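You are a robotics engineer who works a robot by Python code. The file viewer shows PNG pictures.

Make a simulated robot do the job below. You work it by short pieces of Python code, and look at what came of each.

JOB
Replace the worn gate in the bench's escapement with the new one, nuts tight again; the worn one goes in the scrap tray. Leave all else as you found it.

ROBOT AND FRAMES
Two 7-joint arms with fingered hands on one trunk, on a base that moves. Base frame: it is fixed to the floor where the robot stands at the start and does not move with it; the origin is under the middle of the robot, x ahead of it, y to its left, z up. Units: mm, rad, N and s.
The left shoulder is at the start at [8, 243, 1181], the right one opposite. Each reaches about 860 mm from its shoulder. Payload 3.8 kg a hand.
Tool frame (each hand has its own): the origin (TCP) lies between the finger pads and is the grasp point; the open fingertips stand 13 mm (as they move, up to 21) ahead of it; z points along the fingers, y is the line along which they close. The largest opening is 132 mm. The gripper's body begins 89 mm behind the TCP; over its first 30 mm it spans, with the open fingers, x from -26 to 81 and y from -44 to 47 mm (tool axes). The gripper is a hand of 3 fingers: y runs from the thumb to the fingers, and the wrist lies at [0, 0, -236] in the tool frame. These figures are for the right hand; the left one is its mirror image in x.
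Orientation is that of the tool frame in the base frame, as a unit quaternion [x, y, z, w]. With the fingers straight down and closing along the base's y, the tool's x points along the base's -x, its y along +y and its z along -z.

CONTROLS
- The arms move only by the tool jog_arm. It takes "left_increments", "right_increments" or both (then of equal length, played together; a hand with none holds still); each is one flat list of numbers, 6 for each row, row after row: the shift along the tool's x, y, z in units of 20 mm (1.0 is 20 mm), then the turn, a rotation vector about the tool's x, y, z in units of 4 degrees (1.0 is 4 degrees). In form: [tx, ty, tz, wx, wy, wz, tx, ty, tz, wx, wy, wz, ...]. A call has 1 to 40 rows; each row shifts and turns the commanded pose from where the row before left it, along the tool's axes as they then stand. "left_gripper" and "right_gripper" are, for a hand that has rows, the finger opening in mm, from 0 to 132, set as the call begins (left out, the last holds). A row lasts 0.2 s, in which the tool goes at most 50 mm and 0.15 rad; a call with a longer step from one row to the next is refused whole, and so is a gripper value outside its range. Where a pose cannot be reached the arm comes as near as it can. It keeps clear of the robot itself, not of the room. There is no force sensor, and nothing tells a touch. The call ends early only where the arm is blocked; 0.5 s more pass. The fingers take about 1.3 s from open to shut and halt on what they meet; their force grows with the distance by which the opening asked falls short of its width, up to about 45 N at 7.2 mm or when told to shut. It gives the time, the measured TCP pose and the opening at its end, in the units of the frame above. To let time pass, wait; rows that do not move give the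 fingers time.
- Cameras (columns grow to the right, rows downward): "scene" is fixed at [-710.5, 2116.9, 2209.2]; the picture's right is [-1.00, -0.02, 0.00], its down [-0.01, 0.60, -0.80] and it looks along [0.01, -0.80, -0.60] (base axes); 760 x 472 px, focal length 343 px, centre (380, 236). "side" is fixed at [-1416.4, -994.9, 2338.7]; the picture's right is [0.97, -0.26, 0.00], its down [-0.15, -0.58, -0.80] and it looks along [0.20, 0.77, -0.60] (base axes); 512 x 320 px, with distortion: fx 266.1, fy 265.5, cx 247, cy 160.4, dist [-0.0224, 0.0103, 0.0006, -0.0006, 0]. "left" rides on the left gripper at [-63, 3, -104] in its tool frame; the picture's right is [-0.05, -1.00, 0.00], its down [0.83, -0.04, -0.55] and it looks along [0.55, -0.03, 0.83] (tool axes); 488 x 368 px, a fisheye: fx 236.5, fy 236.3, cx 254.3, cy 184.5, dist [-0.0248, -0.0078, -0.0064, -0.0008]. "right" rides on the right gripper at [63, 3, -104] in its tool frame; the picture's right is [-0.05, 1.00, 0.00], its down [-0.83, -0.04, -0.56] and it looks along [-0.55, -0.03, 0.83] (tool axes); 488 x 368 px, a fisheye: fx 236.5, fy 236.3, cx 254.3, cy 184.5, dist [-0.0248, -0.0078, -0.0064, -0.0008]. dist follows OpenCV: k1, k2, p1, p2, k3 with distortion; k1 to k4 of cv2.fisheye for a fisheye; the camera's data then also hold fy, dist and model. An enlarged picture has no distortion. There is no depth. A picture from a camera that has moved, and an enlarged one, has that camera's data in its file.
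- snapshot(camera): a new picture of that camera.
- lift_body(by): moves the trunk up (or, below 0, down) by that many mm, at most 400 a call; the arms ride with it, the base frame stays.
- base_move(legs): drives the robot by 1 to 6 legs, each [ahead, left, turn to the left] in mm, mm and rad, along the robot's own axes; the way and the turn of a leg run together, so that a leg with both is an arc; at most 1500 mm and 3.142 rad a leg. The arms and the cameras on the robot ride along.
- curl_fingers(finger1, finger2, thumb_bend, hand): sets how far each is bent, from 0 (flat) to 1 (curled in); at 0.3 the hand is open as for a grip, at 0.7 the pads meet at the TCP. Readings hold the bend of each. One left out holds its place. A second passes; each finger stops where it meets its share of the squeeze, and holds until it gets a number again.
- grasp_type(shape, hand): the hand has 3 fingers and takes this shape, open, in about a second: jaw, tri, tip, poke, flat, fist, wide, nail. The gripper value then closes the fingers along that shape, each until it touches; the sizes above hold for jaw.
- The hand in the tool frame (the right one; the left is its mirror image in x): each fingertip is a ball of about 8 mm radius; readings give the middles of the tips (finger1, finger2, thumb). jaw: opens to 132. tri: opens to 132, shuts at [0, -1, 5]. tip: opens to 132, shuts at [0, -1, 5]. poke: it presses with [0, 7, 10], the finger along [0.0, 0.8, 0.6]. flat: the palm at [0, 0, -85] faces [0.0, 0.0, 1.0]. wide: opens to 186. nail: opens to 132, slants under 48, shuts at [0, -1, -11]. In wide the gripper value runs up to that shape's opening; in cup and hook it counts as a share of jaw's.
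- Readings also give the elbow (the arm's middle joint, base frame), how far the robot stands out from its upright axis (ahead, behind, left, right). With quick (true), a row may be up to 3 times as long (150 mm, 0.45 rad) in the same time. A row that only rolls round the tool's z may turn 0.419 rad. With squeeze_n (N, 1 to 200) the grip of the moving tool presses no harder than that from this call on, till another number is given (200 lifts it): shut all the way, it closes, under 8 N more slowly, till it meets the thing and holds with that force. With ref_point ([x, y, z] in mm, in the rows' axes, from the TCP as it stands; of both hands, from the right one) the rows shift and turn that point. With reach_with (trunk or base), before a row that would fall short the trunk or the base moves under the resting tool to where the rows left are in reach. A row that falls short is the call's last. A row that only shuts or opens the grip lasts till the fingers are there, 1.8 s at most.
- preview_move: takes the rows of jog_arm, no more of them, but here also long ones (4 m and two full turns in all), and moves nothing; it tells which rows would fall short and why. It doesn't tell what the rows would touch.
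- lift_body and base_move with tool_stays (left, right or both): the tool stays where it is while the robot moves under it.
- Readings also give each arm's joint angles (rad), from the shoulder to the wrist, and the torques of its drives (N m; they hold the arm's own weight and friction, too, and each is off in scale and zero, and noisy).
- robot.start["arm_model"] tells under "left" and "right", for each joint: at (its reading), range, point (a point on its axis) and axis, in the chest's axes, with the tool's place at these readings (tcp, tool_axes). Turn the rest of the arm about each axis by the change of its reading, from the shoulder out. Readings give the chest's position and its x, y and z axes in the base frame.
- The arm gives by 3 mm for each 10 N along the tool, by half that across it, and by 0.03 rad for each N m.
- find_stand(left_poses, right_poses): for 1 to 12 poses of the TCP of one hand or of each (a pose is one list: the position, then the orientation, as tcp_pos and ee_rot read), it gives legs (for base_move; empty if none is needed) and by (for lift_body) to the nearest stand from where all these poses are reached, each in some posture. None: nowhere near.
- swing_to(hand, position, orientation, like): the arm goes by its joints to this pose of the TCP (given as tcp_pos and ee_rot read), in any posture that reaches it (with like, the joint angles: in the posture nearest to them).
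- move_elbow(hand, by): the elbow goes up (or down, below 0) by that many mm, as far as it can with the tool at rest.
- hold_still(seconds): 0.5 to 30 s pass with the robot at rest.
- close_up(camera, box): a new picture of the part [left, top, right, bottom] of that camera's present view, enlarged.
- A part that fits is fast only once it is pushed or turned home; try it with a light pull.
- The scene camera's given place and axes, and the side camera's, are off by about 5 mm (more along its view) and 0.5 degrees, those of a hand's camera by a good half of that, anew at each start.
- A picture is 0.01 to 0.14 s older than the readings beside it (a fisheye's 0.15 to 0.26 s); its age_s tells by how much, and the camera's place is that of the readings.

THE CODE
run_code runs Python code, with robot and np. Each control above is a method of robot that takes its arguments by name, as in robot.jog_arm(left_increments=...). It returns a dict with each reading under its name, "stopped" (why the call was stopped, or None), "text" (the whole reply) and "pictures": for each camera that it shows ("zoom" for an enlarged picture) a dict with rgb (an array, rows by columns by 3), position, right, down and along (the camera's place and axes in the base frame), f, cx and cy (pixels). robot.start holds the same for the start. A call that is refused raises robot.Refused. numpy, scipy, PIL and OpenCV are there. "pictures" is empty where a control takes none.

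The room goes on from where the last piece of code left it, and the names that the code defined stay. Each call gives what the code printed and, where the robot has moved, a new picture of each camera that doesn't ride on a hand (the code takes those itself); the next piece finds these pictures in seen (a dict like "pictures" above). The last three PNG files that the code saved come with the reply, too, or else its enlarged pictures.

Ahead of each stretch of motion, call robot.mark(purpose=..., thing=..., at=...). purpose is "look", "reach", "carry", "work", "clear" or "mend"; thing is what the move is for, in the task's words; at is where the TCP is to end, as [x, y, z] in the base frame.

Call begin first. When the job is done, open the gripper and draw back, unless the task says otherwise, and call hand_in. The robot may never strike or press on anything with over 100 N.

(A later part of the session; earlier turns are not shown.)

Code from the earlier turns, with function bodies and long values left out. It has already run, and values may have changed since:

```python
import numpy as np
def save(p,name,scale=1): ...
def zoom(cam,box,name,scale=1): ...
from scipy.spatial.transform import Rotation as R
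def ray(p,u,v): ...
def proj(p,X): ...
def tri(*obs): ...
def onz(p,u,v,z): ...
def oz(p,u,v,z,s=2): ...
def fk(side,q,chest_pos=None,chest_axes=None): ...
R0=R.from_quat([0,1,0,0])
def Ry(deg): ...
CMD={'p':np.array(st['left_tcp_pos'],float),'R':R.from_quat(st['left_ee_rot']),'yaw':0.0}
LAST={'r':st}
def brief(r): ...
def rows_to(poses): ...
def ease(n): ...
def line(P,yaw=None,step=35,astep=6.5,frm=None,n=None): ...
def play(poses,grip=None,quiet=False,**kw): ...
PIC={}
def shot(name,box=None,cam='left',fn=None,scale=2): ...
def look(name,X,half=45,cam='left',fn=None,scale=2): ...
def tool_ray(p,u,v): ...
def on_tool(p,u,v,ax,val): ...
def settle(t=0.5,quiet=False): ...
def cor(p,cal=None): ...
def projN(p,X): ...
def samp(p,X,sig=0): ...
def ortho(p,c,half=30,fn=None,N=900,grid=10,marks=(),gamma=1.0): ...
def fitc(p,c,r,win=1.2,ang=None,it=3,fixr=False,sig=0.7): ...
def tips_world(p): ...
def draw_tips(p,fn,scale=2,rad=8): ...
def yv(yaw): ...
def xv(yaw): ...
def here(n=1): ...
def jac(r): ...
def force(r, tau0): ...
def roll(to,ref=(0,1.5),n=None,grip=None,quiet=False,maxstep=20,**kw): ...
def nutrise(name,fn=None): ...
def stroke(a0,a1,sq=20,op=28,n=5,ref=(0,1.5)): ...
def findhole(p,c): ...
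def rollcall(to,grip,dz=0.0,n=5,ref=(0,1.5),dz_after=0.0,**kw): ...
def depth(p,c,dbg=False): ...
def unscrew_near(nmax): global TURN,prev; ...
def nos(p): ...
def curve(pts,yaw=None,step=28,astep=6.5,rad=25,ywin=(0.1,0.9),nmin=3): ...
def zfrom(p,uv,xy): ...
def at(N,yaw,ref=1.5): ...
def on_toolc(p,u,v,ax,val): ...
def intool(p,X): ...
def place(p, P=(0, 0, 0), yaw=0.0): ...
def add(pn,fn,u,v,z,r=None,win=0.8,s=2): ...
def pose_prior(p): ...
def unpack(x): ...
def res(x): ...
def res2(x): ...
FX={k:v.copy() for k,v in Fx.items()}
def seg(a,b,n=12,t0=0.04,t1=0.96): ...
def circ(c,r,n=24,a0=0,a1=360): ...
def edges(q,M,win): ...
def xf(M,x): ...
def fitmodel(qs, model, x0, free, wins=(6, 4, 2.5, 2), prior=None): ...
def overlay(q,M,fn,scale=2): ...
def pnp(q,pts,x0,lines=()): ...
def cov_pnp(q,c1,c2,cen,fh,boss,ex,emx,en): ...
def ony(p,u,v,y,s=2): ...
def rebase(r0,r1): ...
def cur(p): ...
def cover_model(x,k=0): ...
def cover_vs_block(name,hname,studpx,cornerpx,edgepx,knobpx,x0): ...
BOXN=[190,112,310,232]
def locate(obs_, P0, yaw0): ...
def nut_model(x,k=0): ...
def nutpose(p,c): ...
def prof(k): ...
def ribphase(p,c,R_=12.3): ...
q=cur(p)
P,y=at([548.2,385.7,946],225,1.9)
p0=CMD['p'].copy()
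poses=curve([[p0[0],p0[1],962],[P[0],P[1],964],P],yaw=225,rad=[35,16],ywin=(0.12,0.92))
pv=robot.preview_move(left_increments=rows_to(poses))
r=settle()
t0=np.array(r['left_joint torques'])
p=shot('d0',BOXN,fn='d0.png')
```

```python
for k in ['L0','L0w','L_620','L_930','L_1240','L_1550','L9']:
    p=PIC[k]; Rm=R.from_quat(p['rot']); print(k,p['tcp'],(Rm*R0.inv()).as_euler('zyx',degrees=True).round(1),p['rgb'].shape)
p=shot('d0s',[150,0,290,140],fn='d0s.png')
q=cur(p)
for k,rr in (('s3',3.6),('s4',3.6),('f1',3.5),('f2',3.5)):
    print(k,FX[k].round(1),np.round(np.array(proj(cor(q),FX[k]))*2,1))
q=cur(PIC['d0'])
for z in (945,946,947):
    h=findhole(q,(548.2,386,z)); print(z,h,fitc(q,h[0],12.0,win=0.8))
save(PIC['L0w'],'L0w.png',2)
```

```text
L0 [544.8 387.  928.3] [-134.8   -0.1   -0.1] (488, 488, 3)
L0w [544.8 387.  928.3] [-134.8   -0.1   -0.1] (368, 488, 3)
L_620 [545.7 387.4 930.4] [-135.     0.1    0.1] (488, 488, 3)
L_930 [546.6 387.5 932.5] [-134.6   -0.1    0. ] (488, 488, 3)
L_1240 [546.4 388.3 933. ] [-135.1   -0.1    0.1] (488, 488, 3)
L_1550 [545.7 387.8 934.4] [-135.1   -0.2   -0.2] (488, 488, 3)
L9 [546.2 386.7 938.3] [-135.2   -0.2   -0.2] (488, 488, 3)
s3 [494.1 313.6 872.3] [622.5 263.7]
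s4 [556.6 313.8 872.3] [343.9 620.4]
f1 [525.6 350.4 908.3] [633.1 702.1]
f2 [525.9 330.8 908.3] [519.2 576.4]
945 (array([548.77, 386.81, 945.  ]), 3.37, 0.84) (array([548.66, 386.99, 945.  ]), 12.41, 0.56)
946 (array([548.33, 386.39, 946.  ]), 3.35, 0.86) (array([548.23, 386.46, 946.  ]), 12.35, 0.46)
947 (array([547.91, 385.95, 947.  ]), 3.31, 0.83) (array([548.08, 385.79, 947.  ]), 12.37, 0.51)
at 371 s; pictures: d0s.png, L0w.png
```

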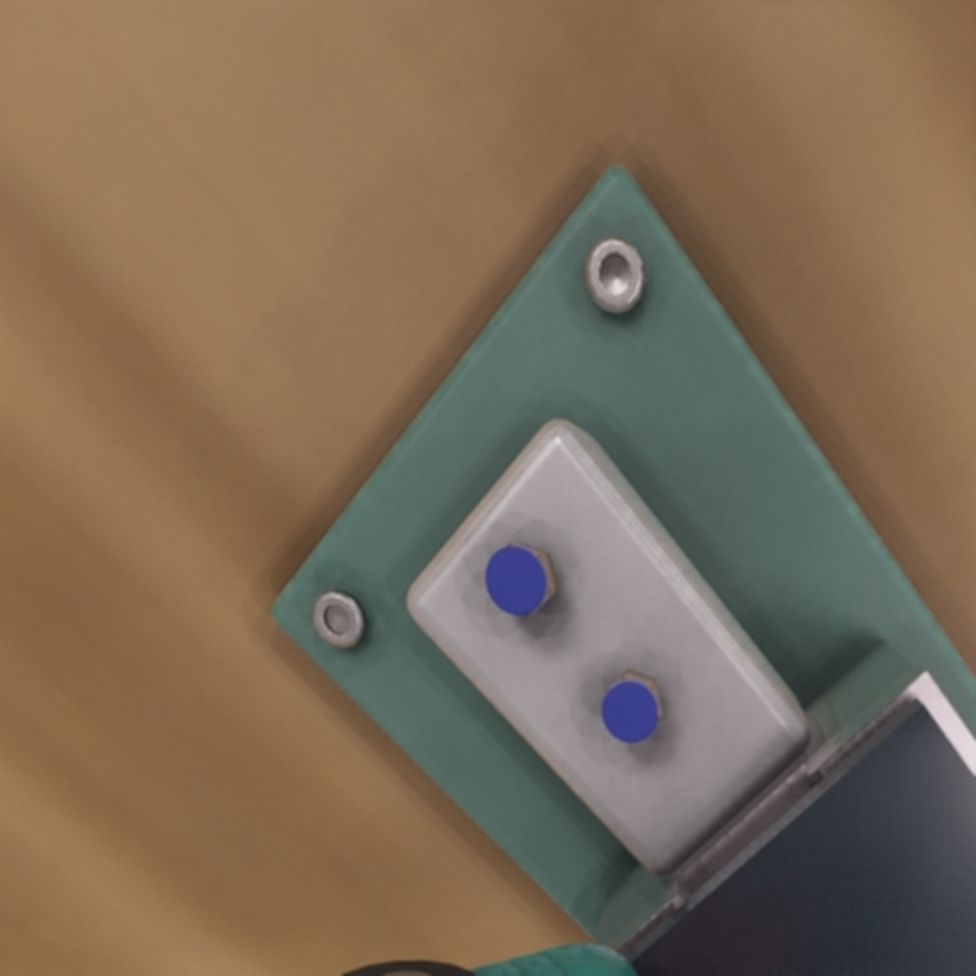

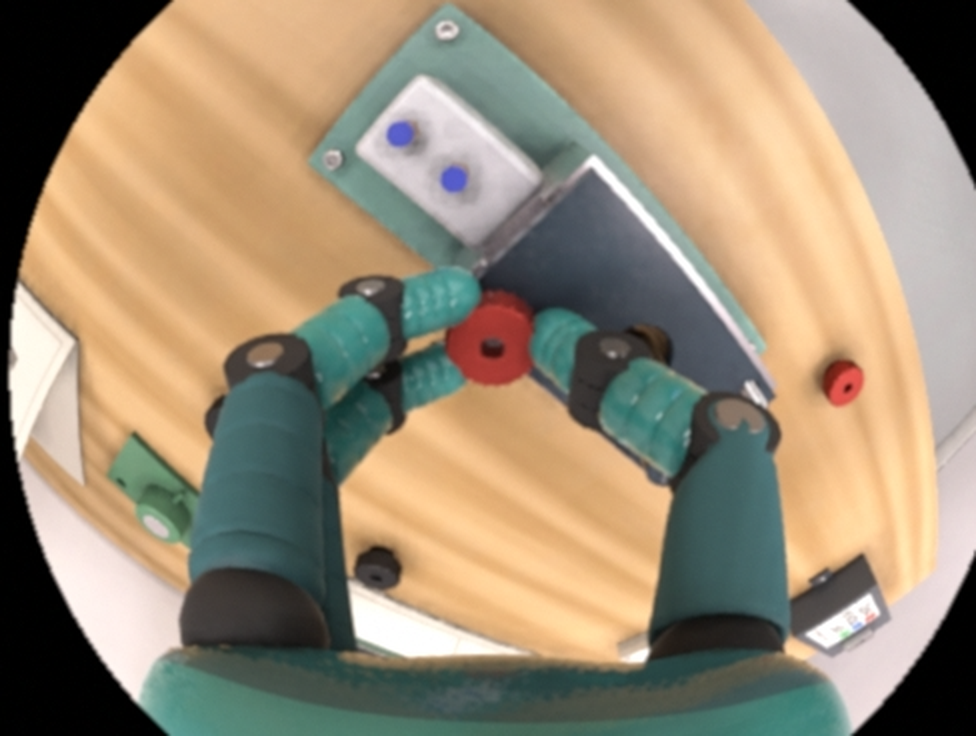

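```python
P0=CMD['p']+[-0.4,0,-0.7]
ps=PIC['d0s']
xa,ra=locate([(ps,616,273,FX['s3']),(ps,337,618,FX['s4']),(ps,630,711,FX['f1']),(ps,516,580,FX['f2'])],P0,225); print(xa,ra)
pw=PIC['d0w']
xb,rb=locate([(pw,469.5,32,FX['s3']),(pw,352.5,143.5,FX['s4']),(pw,470.5,168,FX['f1']),(pw,425,124,FX['f2'])],P0,225); print(xb,rb)
pl=PIC['L0w']
xc,rc=locate([(pl,447,29.5,FX['s3']),(pl,332.5,159,FX['s4']),(pl,454,179.5,FX['f1']),(pl,399.5,134,FX['f2'])],np.array([546.3,387,930]),225); print(xc,rc)
# nut in the hand, then and now
for nm,x_,ztop in (('L0',xc,930.86),):
    q=place(PIC[nm],x_[:3],x_[3])
    for z in (ztop-0.5,ztop,ztop+0.5): print(nm,findhole(q,(548,386,z)))
for x_ in (xa,xb):
    q=place(PIC['d0'],x_[:3],x_[3])
    for dz in (0,1,2): print(findhole(q,(548,386,x_[2]+dz)))
for k in ('c2a','c2','d0','b1','b4','L0','L9'):
    try: print(k,nutpose(PIC[k],(0,0,0)) if False else '')
    except Exception as e: print(e)
```

```text
[545.057 387.269 945.476 225.461] [ 2.  -1.4  1.5  2.7 -1.8 -2.  -1.3  1.1  0.2  1.5]
[545.502 387.272 945.275 225.061] [ 2.  -1.1  1.6  2.  -1.3 -1.1 -1.5  0.3 -0.   0.2]
[543.053 388.654 930.631 223.262] [ 5.6  0.3 -1.  -1.  -3.6  0.1 -0.4  0.6  0.6 -5.8]
L0 (array([546.11, 388.08, 930.36]), 3.36, 0.78)
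L0 (array([545.88, 387.87, 930.86]), 3.34, 0.8)
L0 (array([545.67, 387.66, 931.36]), 3.33, 0.78)
(array([547.24, 386.93, 945.48]), 3.37, 0.87)
(array([546.81, 386.49, 946.48]), 3.33, 0.86)
(array([546.38, 386.06, 947.48]), 3.3, 0.86)
(array([547.68, 386.91, 945.28]), 3.36, 0.84)
(array([547.25, 386.48, 946.28]), 3.33, 0.84)
(array([546.82, 386.05, 947.28]), 3.3, 0.84)
c2a 
c2 
d0 
b1 
b4 
L0 
L9 
at 371 s; pictures: none, as the robot has not moved
```

```python
p=shot('d0h',[219,128,279,188],fn='d0h.png')
for x_ in (xa,xb):
    q=cor(place(p,x_[:3],x_[3]))
    for z in (916,926): print(z,np.round(np.array(proj(q,np.array([548.25,386.05,z])))*2,1))
    d=-xv(225)
    print('edge',[np.round(np.array(proj(q,np.array([548.25,386.05,916])+d*rr))*2,1) for rr in (3,4)])
```

```text
916 [452.8 371.1]
926 [446.8 482.6]
edge [array([455.4, 304.2]), array([456.3, 281.5])]
916 [460.7 367. ]
926 [455.2 478.6]
edge [array([462.9, 299.9]), array([463.7, 277.2])]
at 371 s; pictures: d0h.png
```

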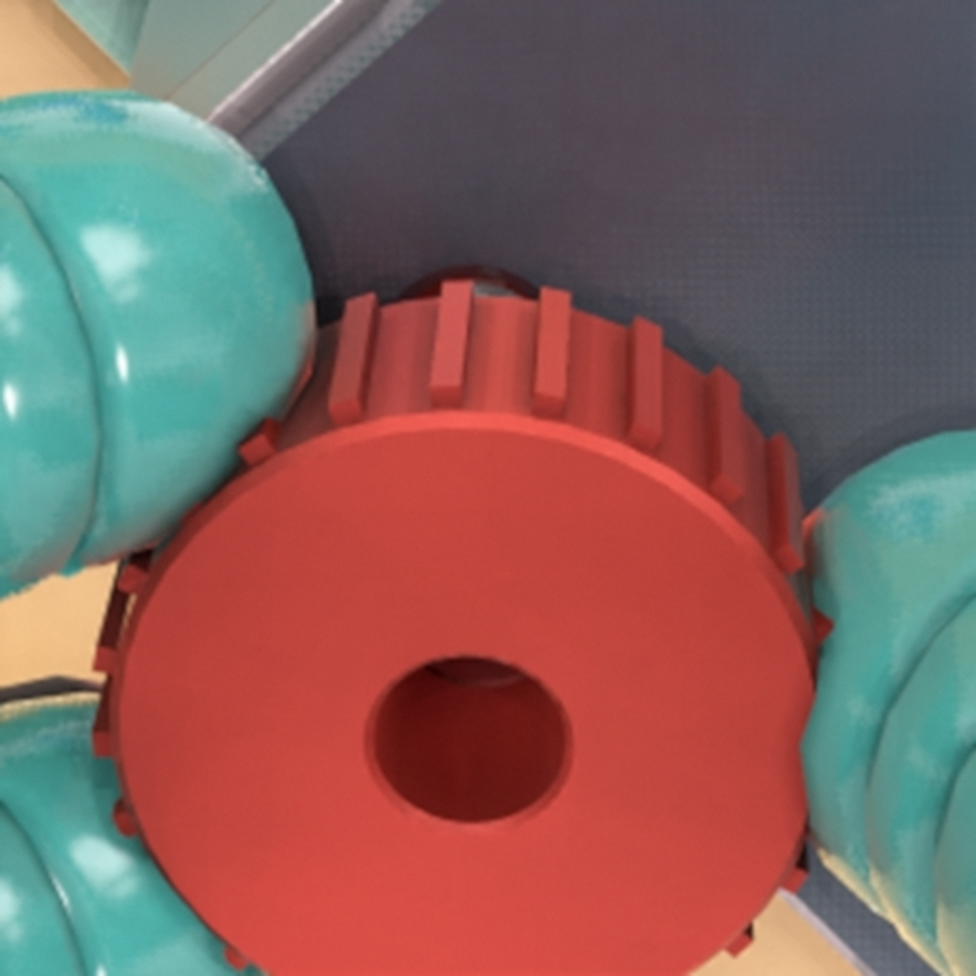

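```python
P=CMD['p']+[1.3,-0.55,0]
r=play([(np.array([P[0]-0.4,P[1]+0.15,944.3]),225.),(np.array([P[0],P[1],941.5]),225.),(np.array([P[0],P[1],938.8]),225.),(np.array([P[0],P[1],937.0]),225.)])
r=settle()
print(force(r,t0))
p=shot('d1',BOXN,fn='d1.png')
```

```text
t 372.9 stop None tcp [546.5, 386.6, 936.0] cmd [548.2 386.5 937. ] yaw/tilt [-134.82    0.36   -0.03] cmdyaw 225.0 w 17.1
   tips [[-11.7, 16.1, 4.9], [11.9, 17.1, 6.1], [-1.0, -17.0, 2.8]] q [1.133, 1.009, -0.712, 1.229, -1.847, 1.74, 2.716] tq [14.3, 7.51, 5.81, 2.31, 0.33, -0.24, 0.0]
t 373.4 stop None tcp [546.5, 386.5, 936.0] cmd [548.2 386.5 937. ] yaw/tilt [-134.82    0.36   -0.03] cmdyaw 225.0 w 17.1
   tips [[-11.7, 16.1, 4.9], [11.1, 15.8, 5.6], [-1.0, -17.0, 2.8]] q [1.133, 1.009, -0.712, 1.229, -1.847, 1.74, 2.716] tq [14.27, 7.62, 5.88, 2.34, 0.4, -0.32, 0.01]
[ 0.4 -1.8  0.2]
at 373 s; pictures: scene, side, d1.png
```

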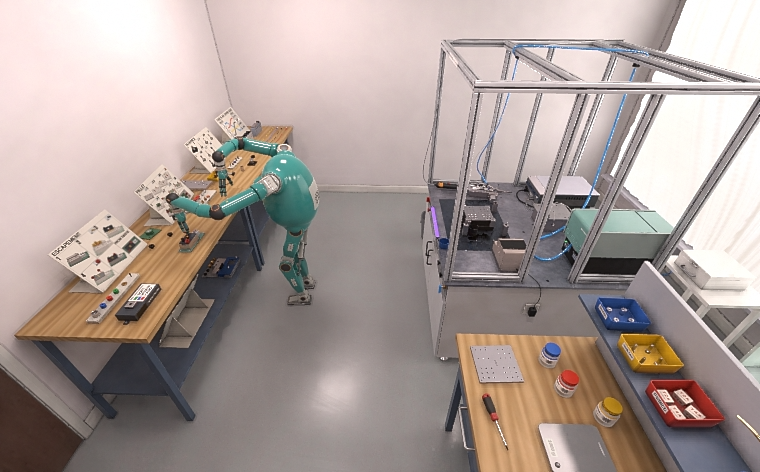

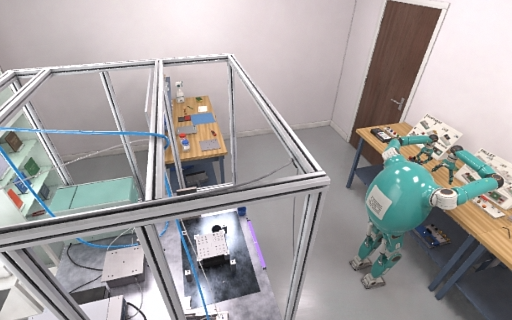

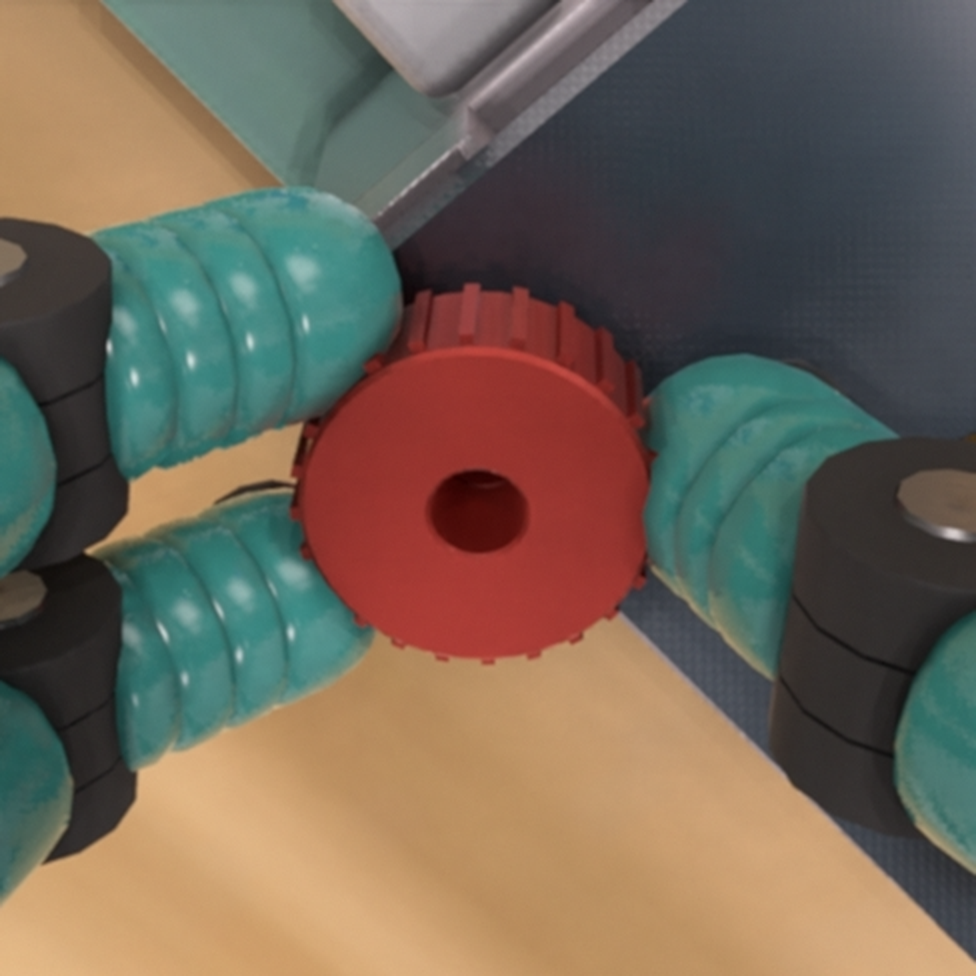

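```python
r=play(line([547.7,387.0,932.9],n=2))
r=settle()
print(force(r,t0))
p=shot('d2',BOXN,fn='d2.png')
```

```text
t 374.1 stop None tcp [546.8, 387.1, 932.9] cmd [547.7 387.  932.9] yaw/tilt [-134.82    0.32   -0.13] cmdyaw 225.0 w 16.6
   tips [[-12.3, 15.3, 5.0], [11.1, 15.8, 5.6], [-1.0, -17.0, 2.8]] q [1.127, 1.009, -0.714, 1.229, -1.848, 1.733, 2.716] tq [13.13, 7.3, 5.41, 2.28, 0.48, -0.49, -0.04]
t 374.6 stop None tcp [546.7, 387.1, 932.8] cmd [547.7 387.  932.9] yaw/tilt [-134.82    0.32   -0.13] cmdyaw 225.0 w 16.6
   tips [[-12.3, 15.3, 5.0], [11.1, 15.8, 5.6], [-1.0, -17.0, 2.8]] q [1.127, 1.009, -0.714, 1.229, -1.848, 1.733, 2.716] tq [13.5, 7.27, 5.33, 2.26, 0.48, -0.33, 0.01]
[ 0.3 -2.1 -1.5]
at 375 s; pictures: scene, side, d2.png
```

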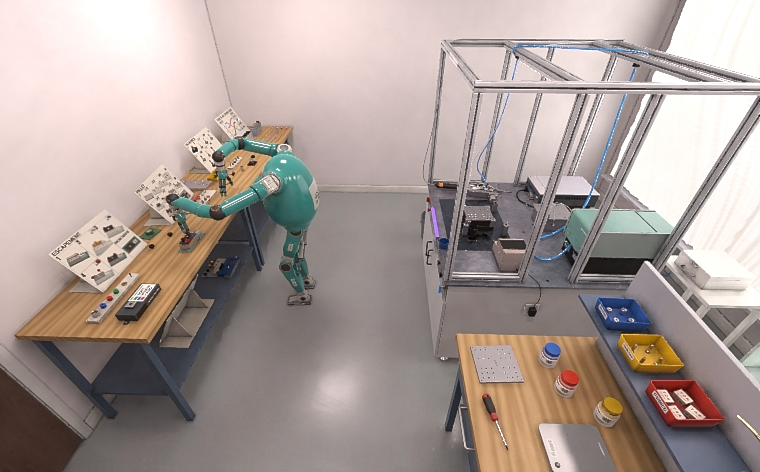

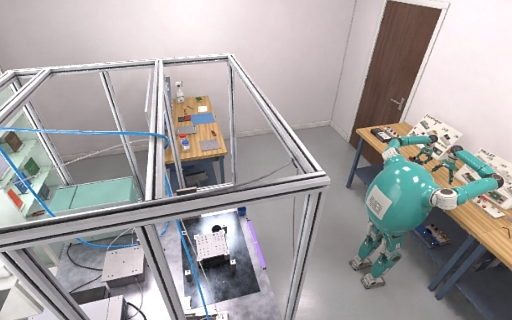

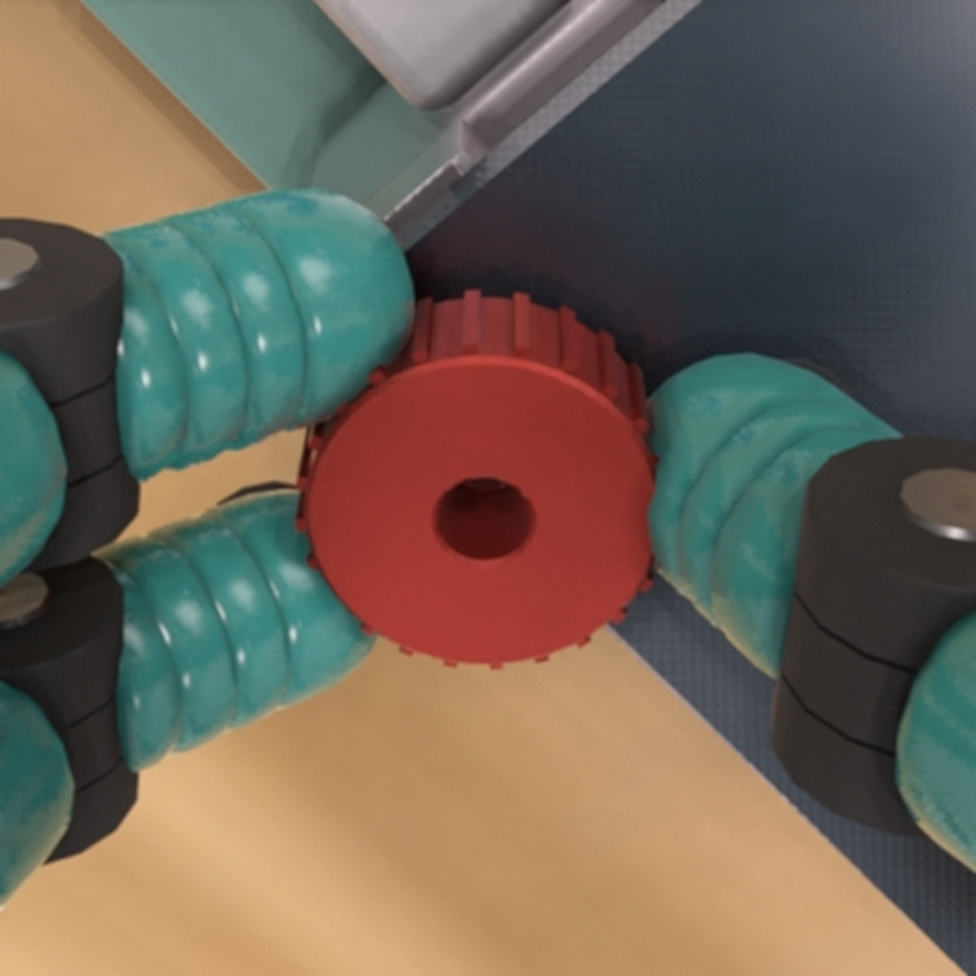

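```python
robot.mark(purpose="work",thing="screw the far nut on",at=[547.5,387,931])
def stroke(to,grip,N,n=17,ref=(0.1,1.9),**kw):
    # shift so that the point ref lies on N (x,y; z of the TCP), then a pure roll about it
    y0=CMD['yaw']; P=np.array(N,float)-ref[0]*xv(y0)-ref[1]*yv(y0)
    dt=Ry(y0).inv().apply(P-CMD['p'])/20
    rows=[0]*6 if (grip!=LAST.get('grip')) else []
    if np.linalg.norm(dt)>1e-3: rows+=[float(v) for v in dt]+[0,0,0]
    for k in np.diff(np.r_[0,ease(n)]): rows+=[0,0,0,0,0,float(round(-(to-y0)*k/4,5))]
    r=robot.jog_arm(left_increments=rows,left_gripper=float(grip),ref_point=[float(ref[0]),float(ref[1]),0.0],**kw)
    LAST['grip']=grip; LAST['r']=r
    CMD['yaw']=to; CMD['R']=Ry(to); CMD['p']=np.array(N,float)-ref[0]*xv(to)-ref[1]*yv(to)
    if r['stopped']: brief(r); raise Exception('stopped')
    return r
print(xv(225),yv(225),np.diff(np.r_[0,ease(17)]).max()*310)
LAST['grip']=0
r=stroke(-85,0,[548.7,386.4,932.0],n=18,squeeze_n=15); TURN=310
brief(r)
r=settle()
p=shot('d3',BOXN,fn='d3.png')
print(depth(cur(p),(548.3,386.3,933.3)))
```

```text
[0.707 0.707 0.   ] [ 0.707 -0.707  0.   ] 23.41924277563533
t 378.8 stop None tcp [544.7, 386.4, 932.5] cmd [546.8 386.1 932. ] yaw/tilt [-84.89   0.01   0.16] cmdyaw -85 w 16.5
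   tips [[-12.3, 15.3, 5.0], [11.5, 17.3, 5.7], [-1.0, -17.0, 2.8]] q [1.25, 1.098, -0.997, 1.246, -1.665, 1.588, -2.66] tq [13.47, 8.39, 5.54, 1.23, 0.17, 0.26, -0.04]
t 379.3 stop None tcp [544.8, 386.4, 932.6] cmd [546.8 386.1 932. ] yaw/tilt [-84.89   0.09   0.24] cmdyaw -85 w 16.5
   tips [[-12.3, 15.3, 5.0], [11.5, 17.3, 5.7], [-1.0, -17.0, 2.8]] q [1.25, 1.098, -0.995, 1.246, -1.665, 1.59, -2.658] tq [13.32, 8.3, 5.85, 0.91, 0.02, 0.02, 0.04]
(7.72, (array([547.96, 386.98, 933.3 ]), 3.51, 0.86))
at 379 s; pictures: scene, side, d3.png
```

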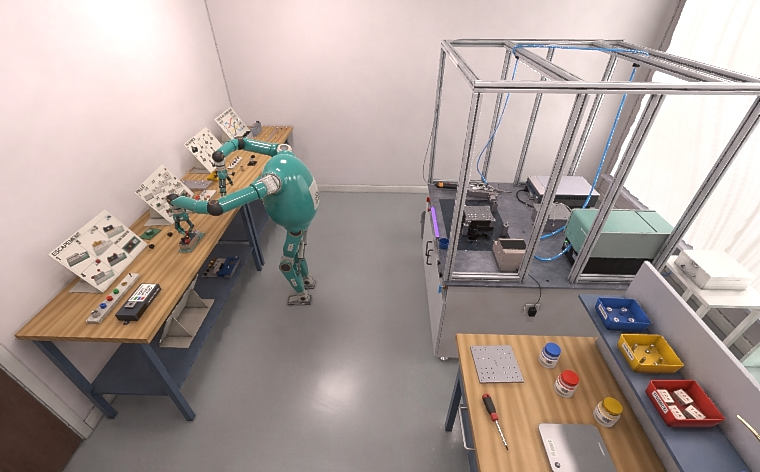

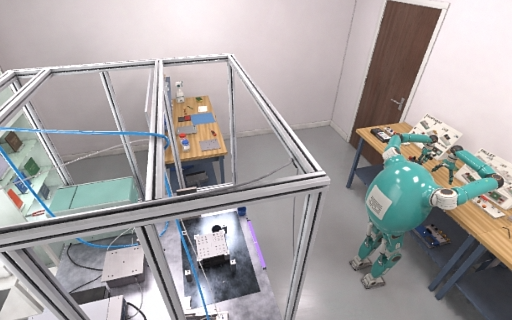

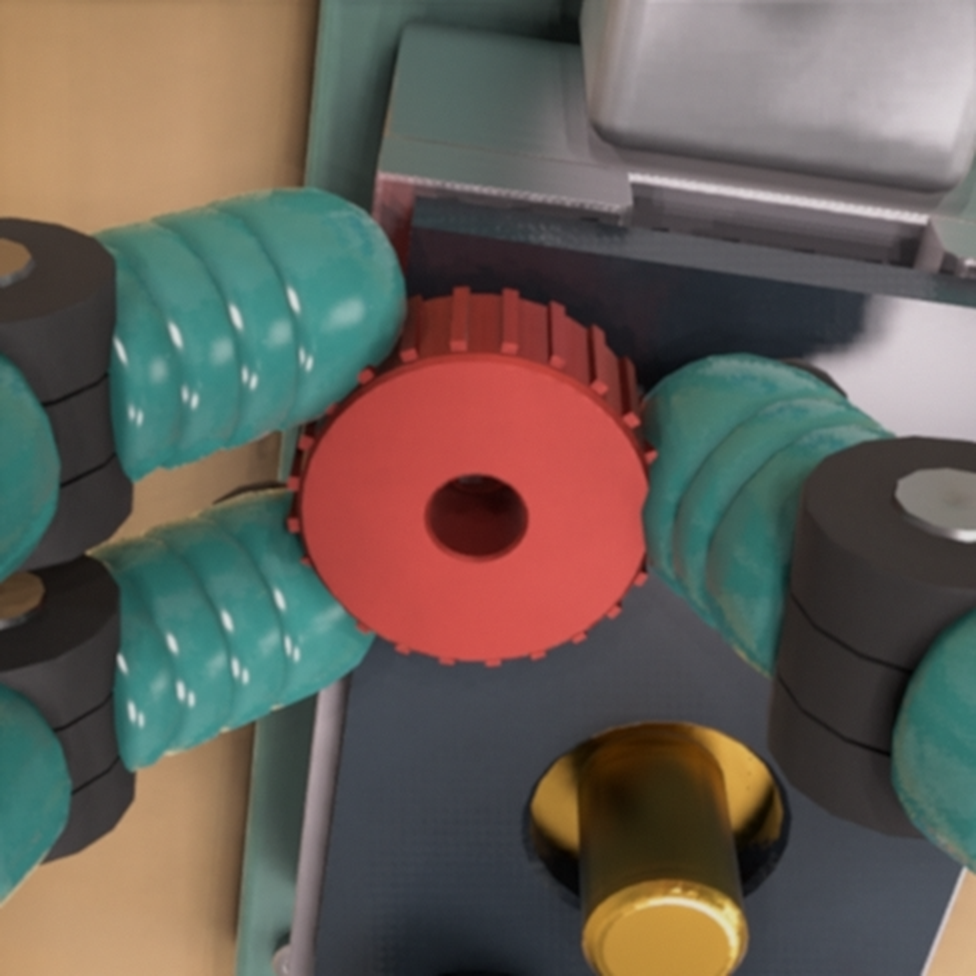

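```python
r=stroke(225,30,[548.5,386.3,932.6],n=17)
r=stroke(-85,0,[548.5,386.3,931.6],n=17,squeeze_n=20); TURN+=310
brief(r)
r=settle()
p=shot('d4',BOXN,fn='d4.png')
q=cur(p)
print(depth(q,(548.1,386.5,932.5)))
h=findhole(q,(548.1,386.5,932.5)); print(fitc(q,h[0],12.0,win=0.8))
```

```text
t 389.4 stop None tcp [545.5, 384.7, 930.1] cmd [546.6 386.  931.6] yaw/tilt [-85.22   0.18   0.32] cmdyaw -85 w 16.6
   tips [[-12.5, 14.8, 5.0], [12.0, 16.6, 5.3], [0.0, -15.9, 4.8]] q [1.241, 1.089, -0.983, 1.244, -1.679, 1.599, -2.665] tq [13.22, 7.94, 5.55, 1.66, 0.62, 0.27, -0.03]
t 389.9 stop None tcp [545.5, 384.7, 930.1] cmd [546.6 386.  931.6] yaw/tilt [-85.38   0.17   0.32] cmdyaw -85 w 16.6
   tips [[-12.5, 14.8, 5.0], [12.0, 16.6, 5.3], [0.0, -15.9, 4.8]] q [1.241, 1.089, -0.983, 1.244, -1.679, 1.599, -2.667] tq [13.15, 7.55, 5.52, 1.39, 0.51, 0.44, 0.0]
(5.84, (array([547.77, 387.7 , 932.5 ]), 3.53, 0.8))
(array([547.8 , 387.74, 932.5 ]), 12.01, 0.84)
at 390 s; pictures: scene, side, d4.png
```

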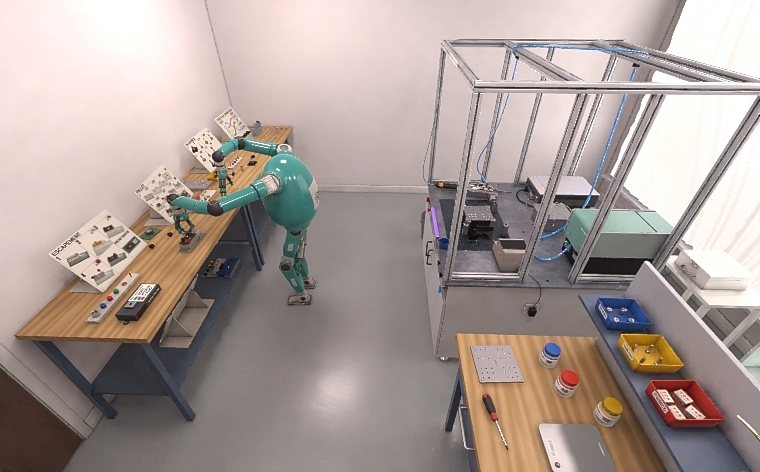

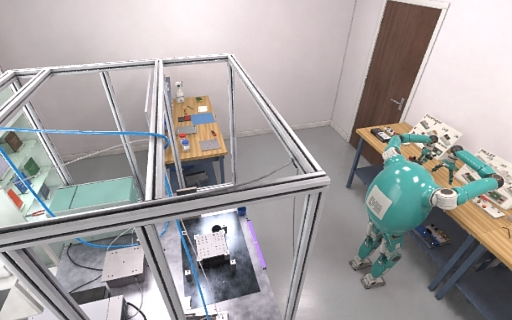

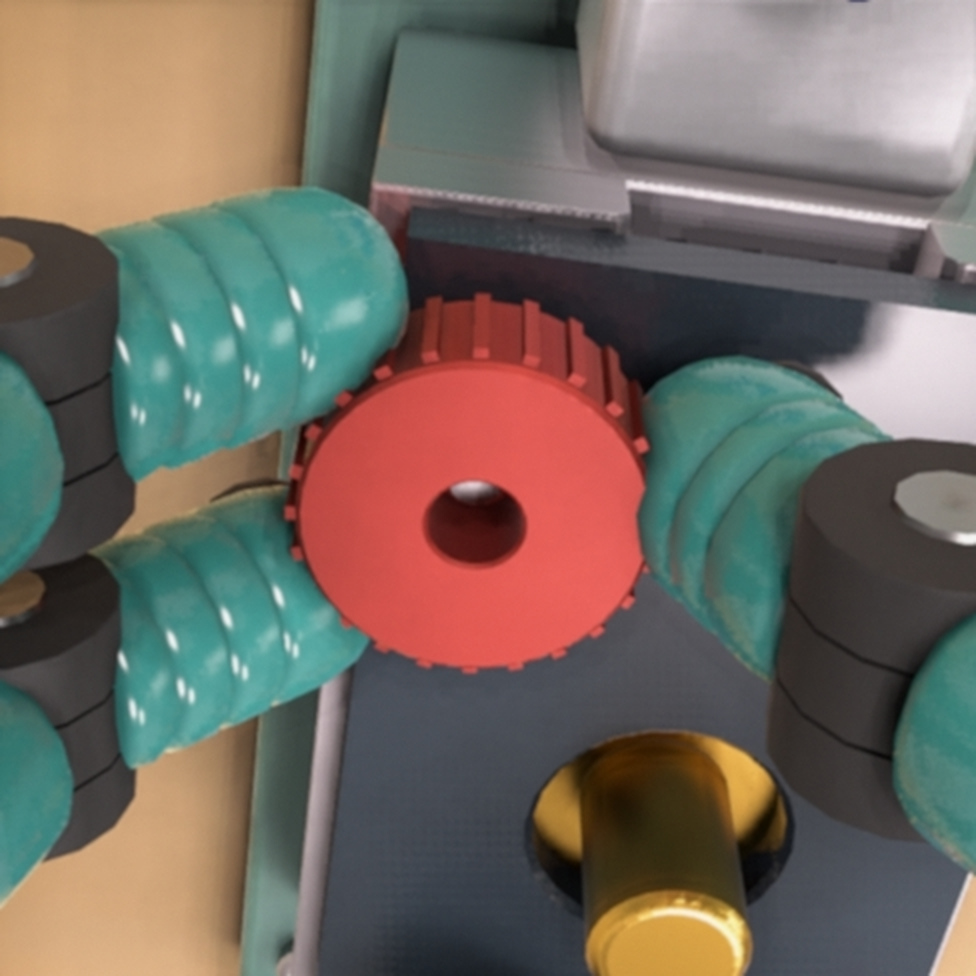

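```python
for za,zb in ((932.0,931.3),(931.3,930.7)):
    r=stroke(230,30,[548.4,386.3,za],n=18)
    r=stroke(-92,0,[548.4,386.3,zb],n=18,squeeze_n=20); TURN+=322
    brief(r)
r=settle()
p=shot('d5',BOXN,fn='d5.png')
q=cur(p)
print(depth(q,(548.1,386.5,930.8)),TURN)
h=findhole(q,(548.1,386.5,930.8)); print(fitc(q,h[0],12.0,win=0.8))
```

```text
t 400.3 stop None tcp [545.3, 385.0, 929.7] cmd [546.5 386.3 931.3] yaw/tilt [-92.27   0.08   0.24] cmdyaw -92 w 17.3
   tips [[-11.8, 14.8, 5.4], [12.3, 17.3, 5.1], [0.7, -16.2, 3.9]] q [1.248, 1.105, -0.991, 1.26, -1.667, 1.587, -2.78] tq [14.95, 10.35, 6.28, 0.39, -0.45, 0.16, -0.01]
t 411.0 stop None tcp [545.9, 385.8, 931.1] cmd [546.5 386.3 930.7] yaw/tilt [-91.94   0.08   0.24] cmdyaw -92 w 16.7
   tips [[-12.5, 15.5, 4.7], [11.8, 16.9, 5.9], [-0.5, -16.1, 4.4]] q [1.255, 1.107, -1.007, 1.258, -1.66, 1.583, -2.777] tq [14.91, 10.71, 7.01, 0.9, -0.23, 0.45, 0.03]
t 411.5 stop None tcp [545.9, 385.8, 931.2] cmd [546.5 386.3 930.7] yaw/tilt [-91.94   0.08   0.24] cmdyaw -92 w 16.7
   tips [[-12.5, 15.5, 4.7], [11.8, 16.9, 5.9], [-0.5, -16.1, 4.4]] q [1.255, 1.107, -1.007, 1.258, -1.66, 1.583, -2.777] tq [15.12, 10.13, 6.8, 0.38, -0.3, 0.59, 0.0]
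(4.04, (array([548.08, 387.08, 930.8 ]), 3.52, 0.79)) 1264
(array([548.1, 387.1, 930.8]), 12.0, 0.74)
at 412 s; pictures: scene, side, d5.png
```

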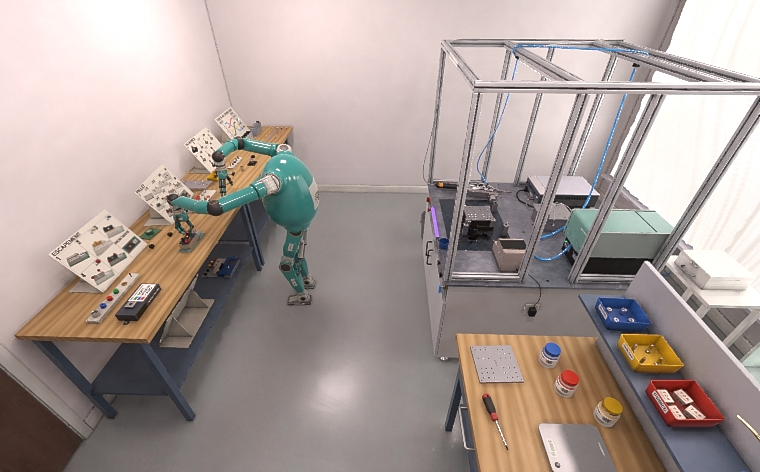

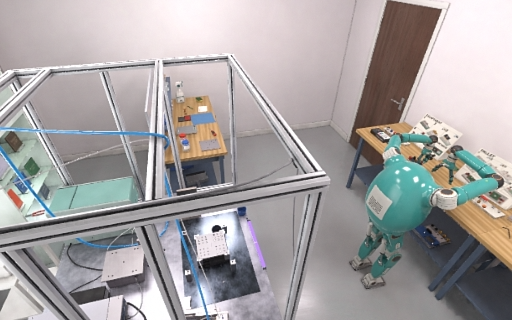

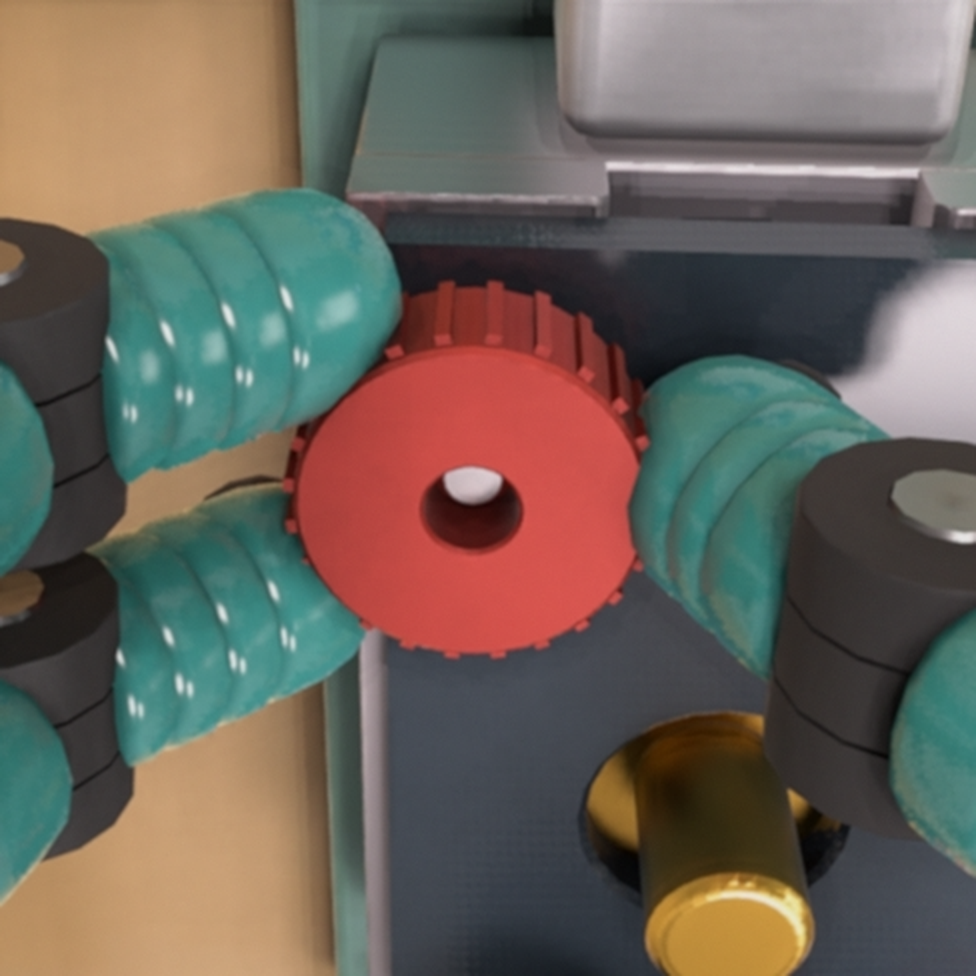

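```python
r=stroke(230,30,[548.4,386.2,931.0],n=18)
r=stroke(-20,0,[548.4,386.2,930.5],n=15,squeeze_n=45); TURN+=250
brief(r)
r=settle()
p=shot('d6',BOXN,fn='d6.png')
q=cur(p)
print(depth(q,(548.1,386.5,930.2)),TURN)
```

```text
t 422.2 stop None tcp [549.5, 382.7, 928.6] cmd [547.8 384.4 930.5] yaw/tilt [-20.15  -0.04   0.23] cmdyaw -20 w 17.0
   tips [[-11.8, 12.7, 4.8], [12.0, 17.9, 4.3], [0.1, -15.6, 3.2]] q [1.241, 1.082, -0.974, 1.237, -1.684, 1.597, -1.531] tq [14.44, 9.77, 5.91, 0.79, 0.15, 1.17, -0.14]
t 422.7 stop None tcp [549.5, 382.7, 928.6] cmd [547.8 384.4 930.5] yaw/tilt [-20.15   0.09   0.13] cmdyaw -20 w 17.0
   tips [[-11.8, 12.7, 4.8], [12.0, 17.9, 4.3], [0.1, -15.6, 3.2]] q [1.241, 1.082, -0.974, 1.237, -1.684, 1.597, -1.531] tq [14.09, 10.05, 6.0, 1.12, 0.1, 1.16, -0.12]
(3.4, (array([545.7 , 387.27, 930.2 ]), 3.57, 0.94)) 1514
at 423 s; pictures: scene, side, d6.png
```

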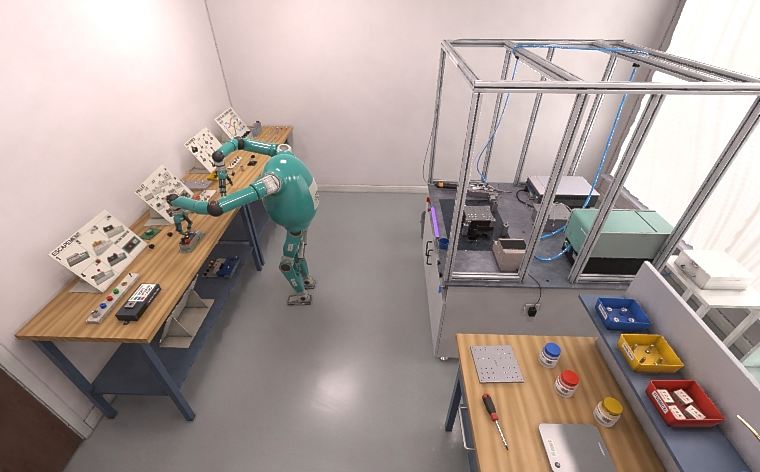

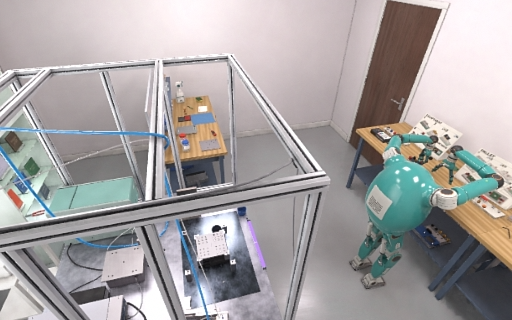

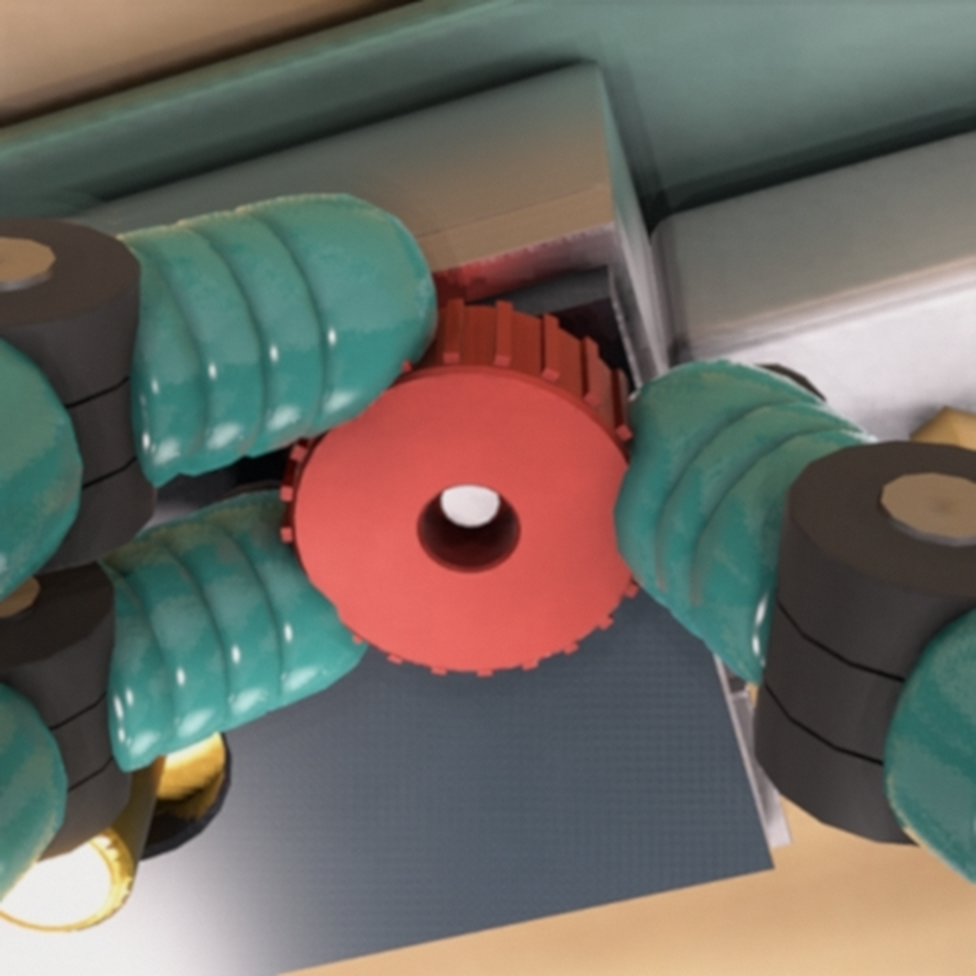

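```python
r=stroke(-76,0,[548.4,386.2,930.5],n=5,squeeze_n=45); TURN+=56
brief(r)
r=settle()
p=shot('d7',BOXN,fn='d7.png')
q=cur(p)
print(depth(q,(547,388,930.2)),TURN)
```

```text
t 424.1 stop None tcp [545.8, 383.5, 927.9] cmd [546.6 385.6 930.5] yaw/tilt [-75.62  -0.07   0.09] cmdyaw -76 w 17.0
   tips [[-11.8, 12.7, 4.8], [12.0, 17.9, 4.3], [0.1, -15.6, 3.2]] q [1.248, 1.1, -1.0, 1.253, -1.662, 1.578, -2.496] tq [14.91, 10.42, 6.1, 0.1, -0.67, 0.63, -0.31]
t 424.6 stop None tcp [545.8, 383.5, 927.9] cmd [546.6 385.6 930.5] yaw/tilt [-75.62   0.    -0.  ] cmdyaw -76 w 17.0
   tips [[-11.8, 12.7, 4.8], [12.0, 17.9, 4.3], [0.1, -15.6, 3.2]] q [1.248, 1.1, -1.0, 1.251, -1.662, 1.58, -2.496] tq [14.57, 10.64, 6.34, 0.32, -0.7, 0.4, -0.28]
(3.44, (array([547.56, 388.69, 930.2 ]), 3.57, 0.8)) 1570
at 425 s; pictures: scene, side, d7.png
```

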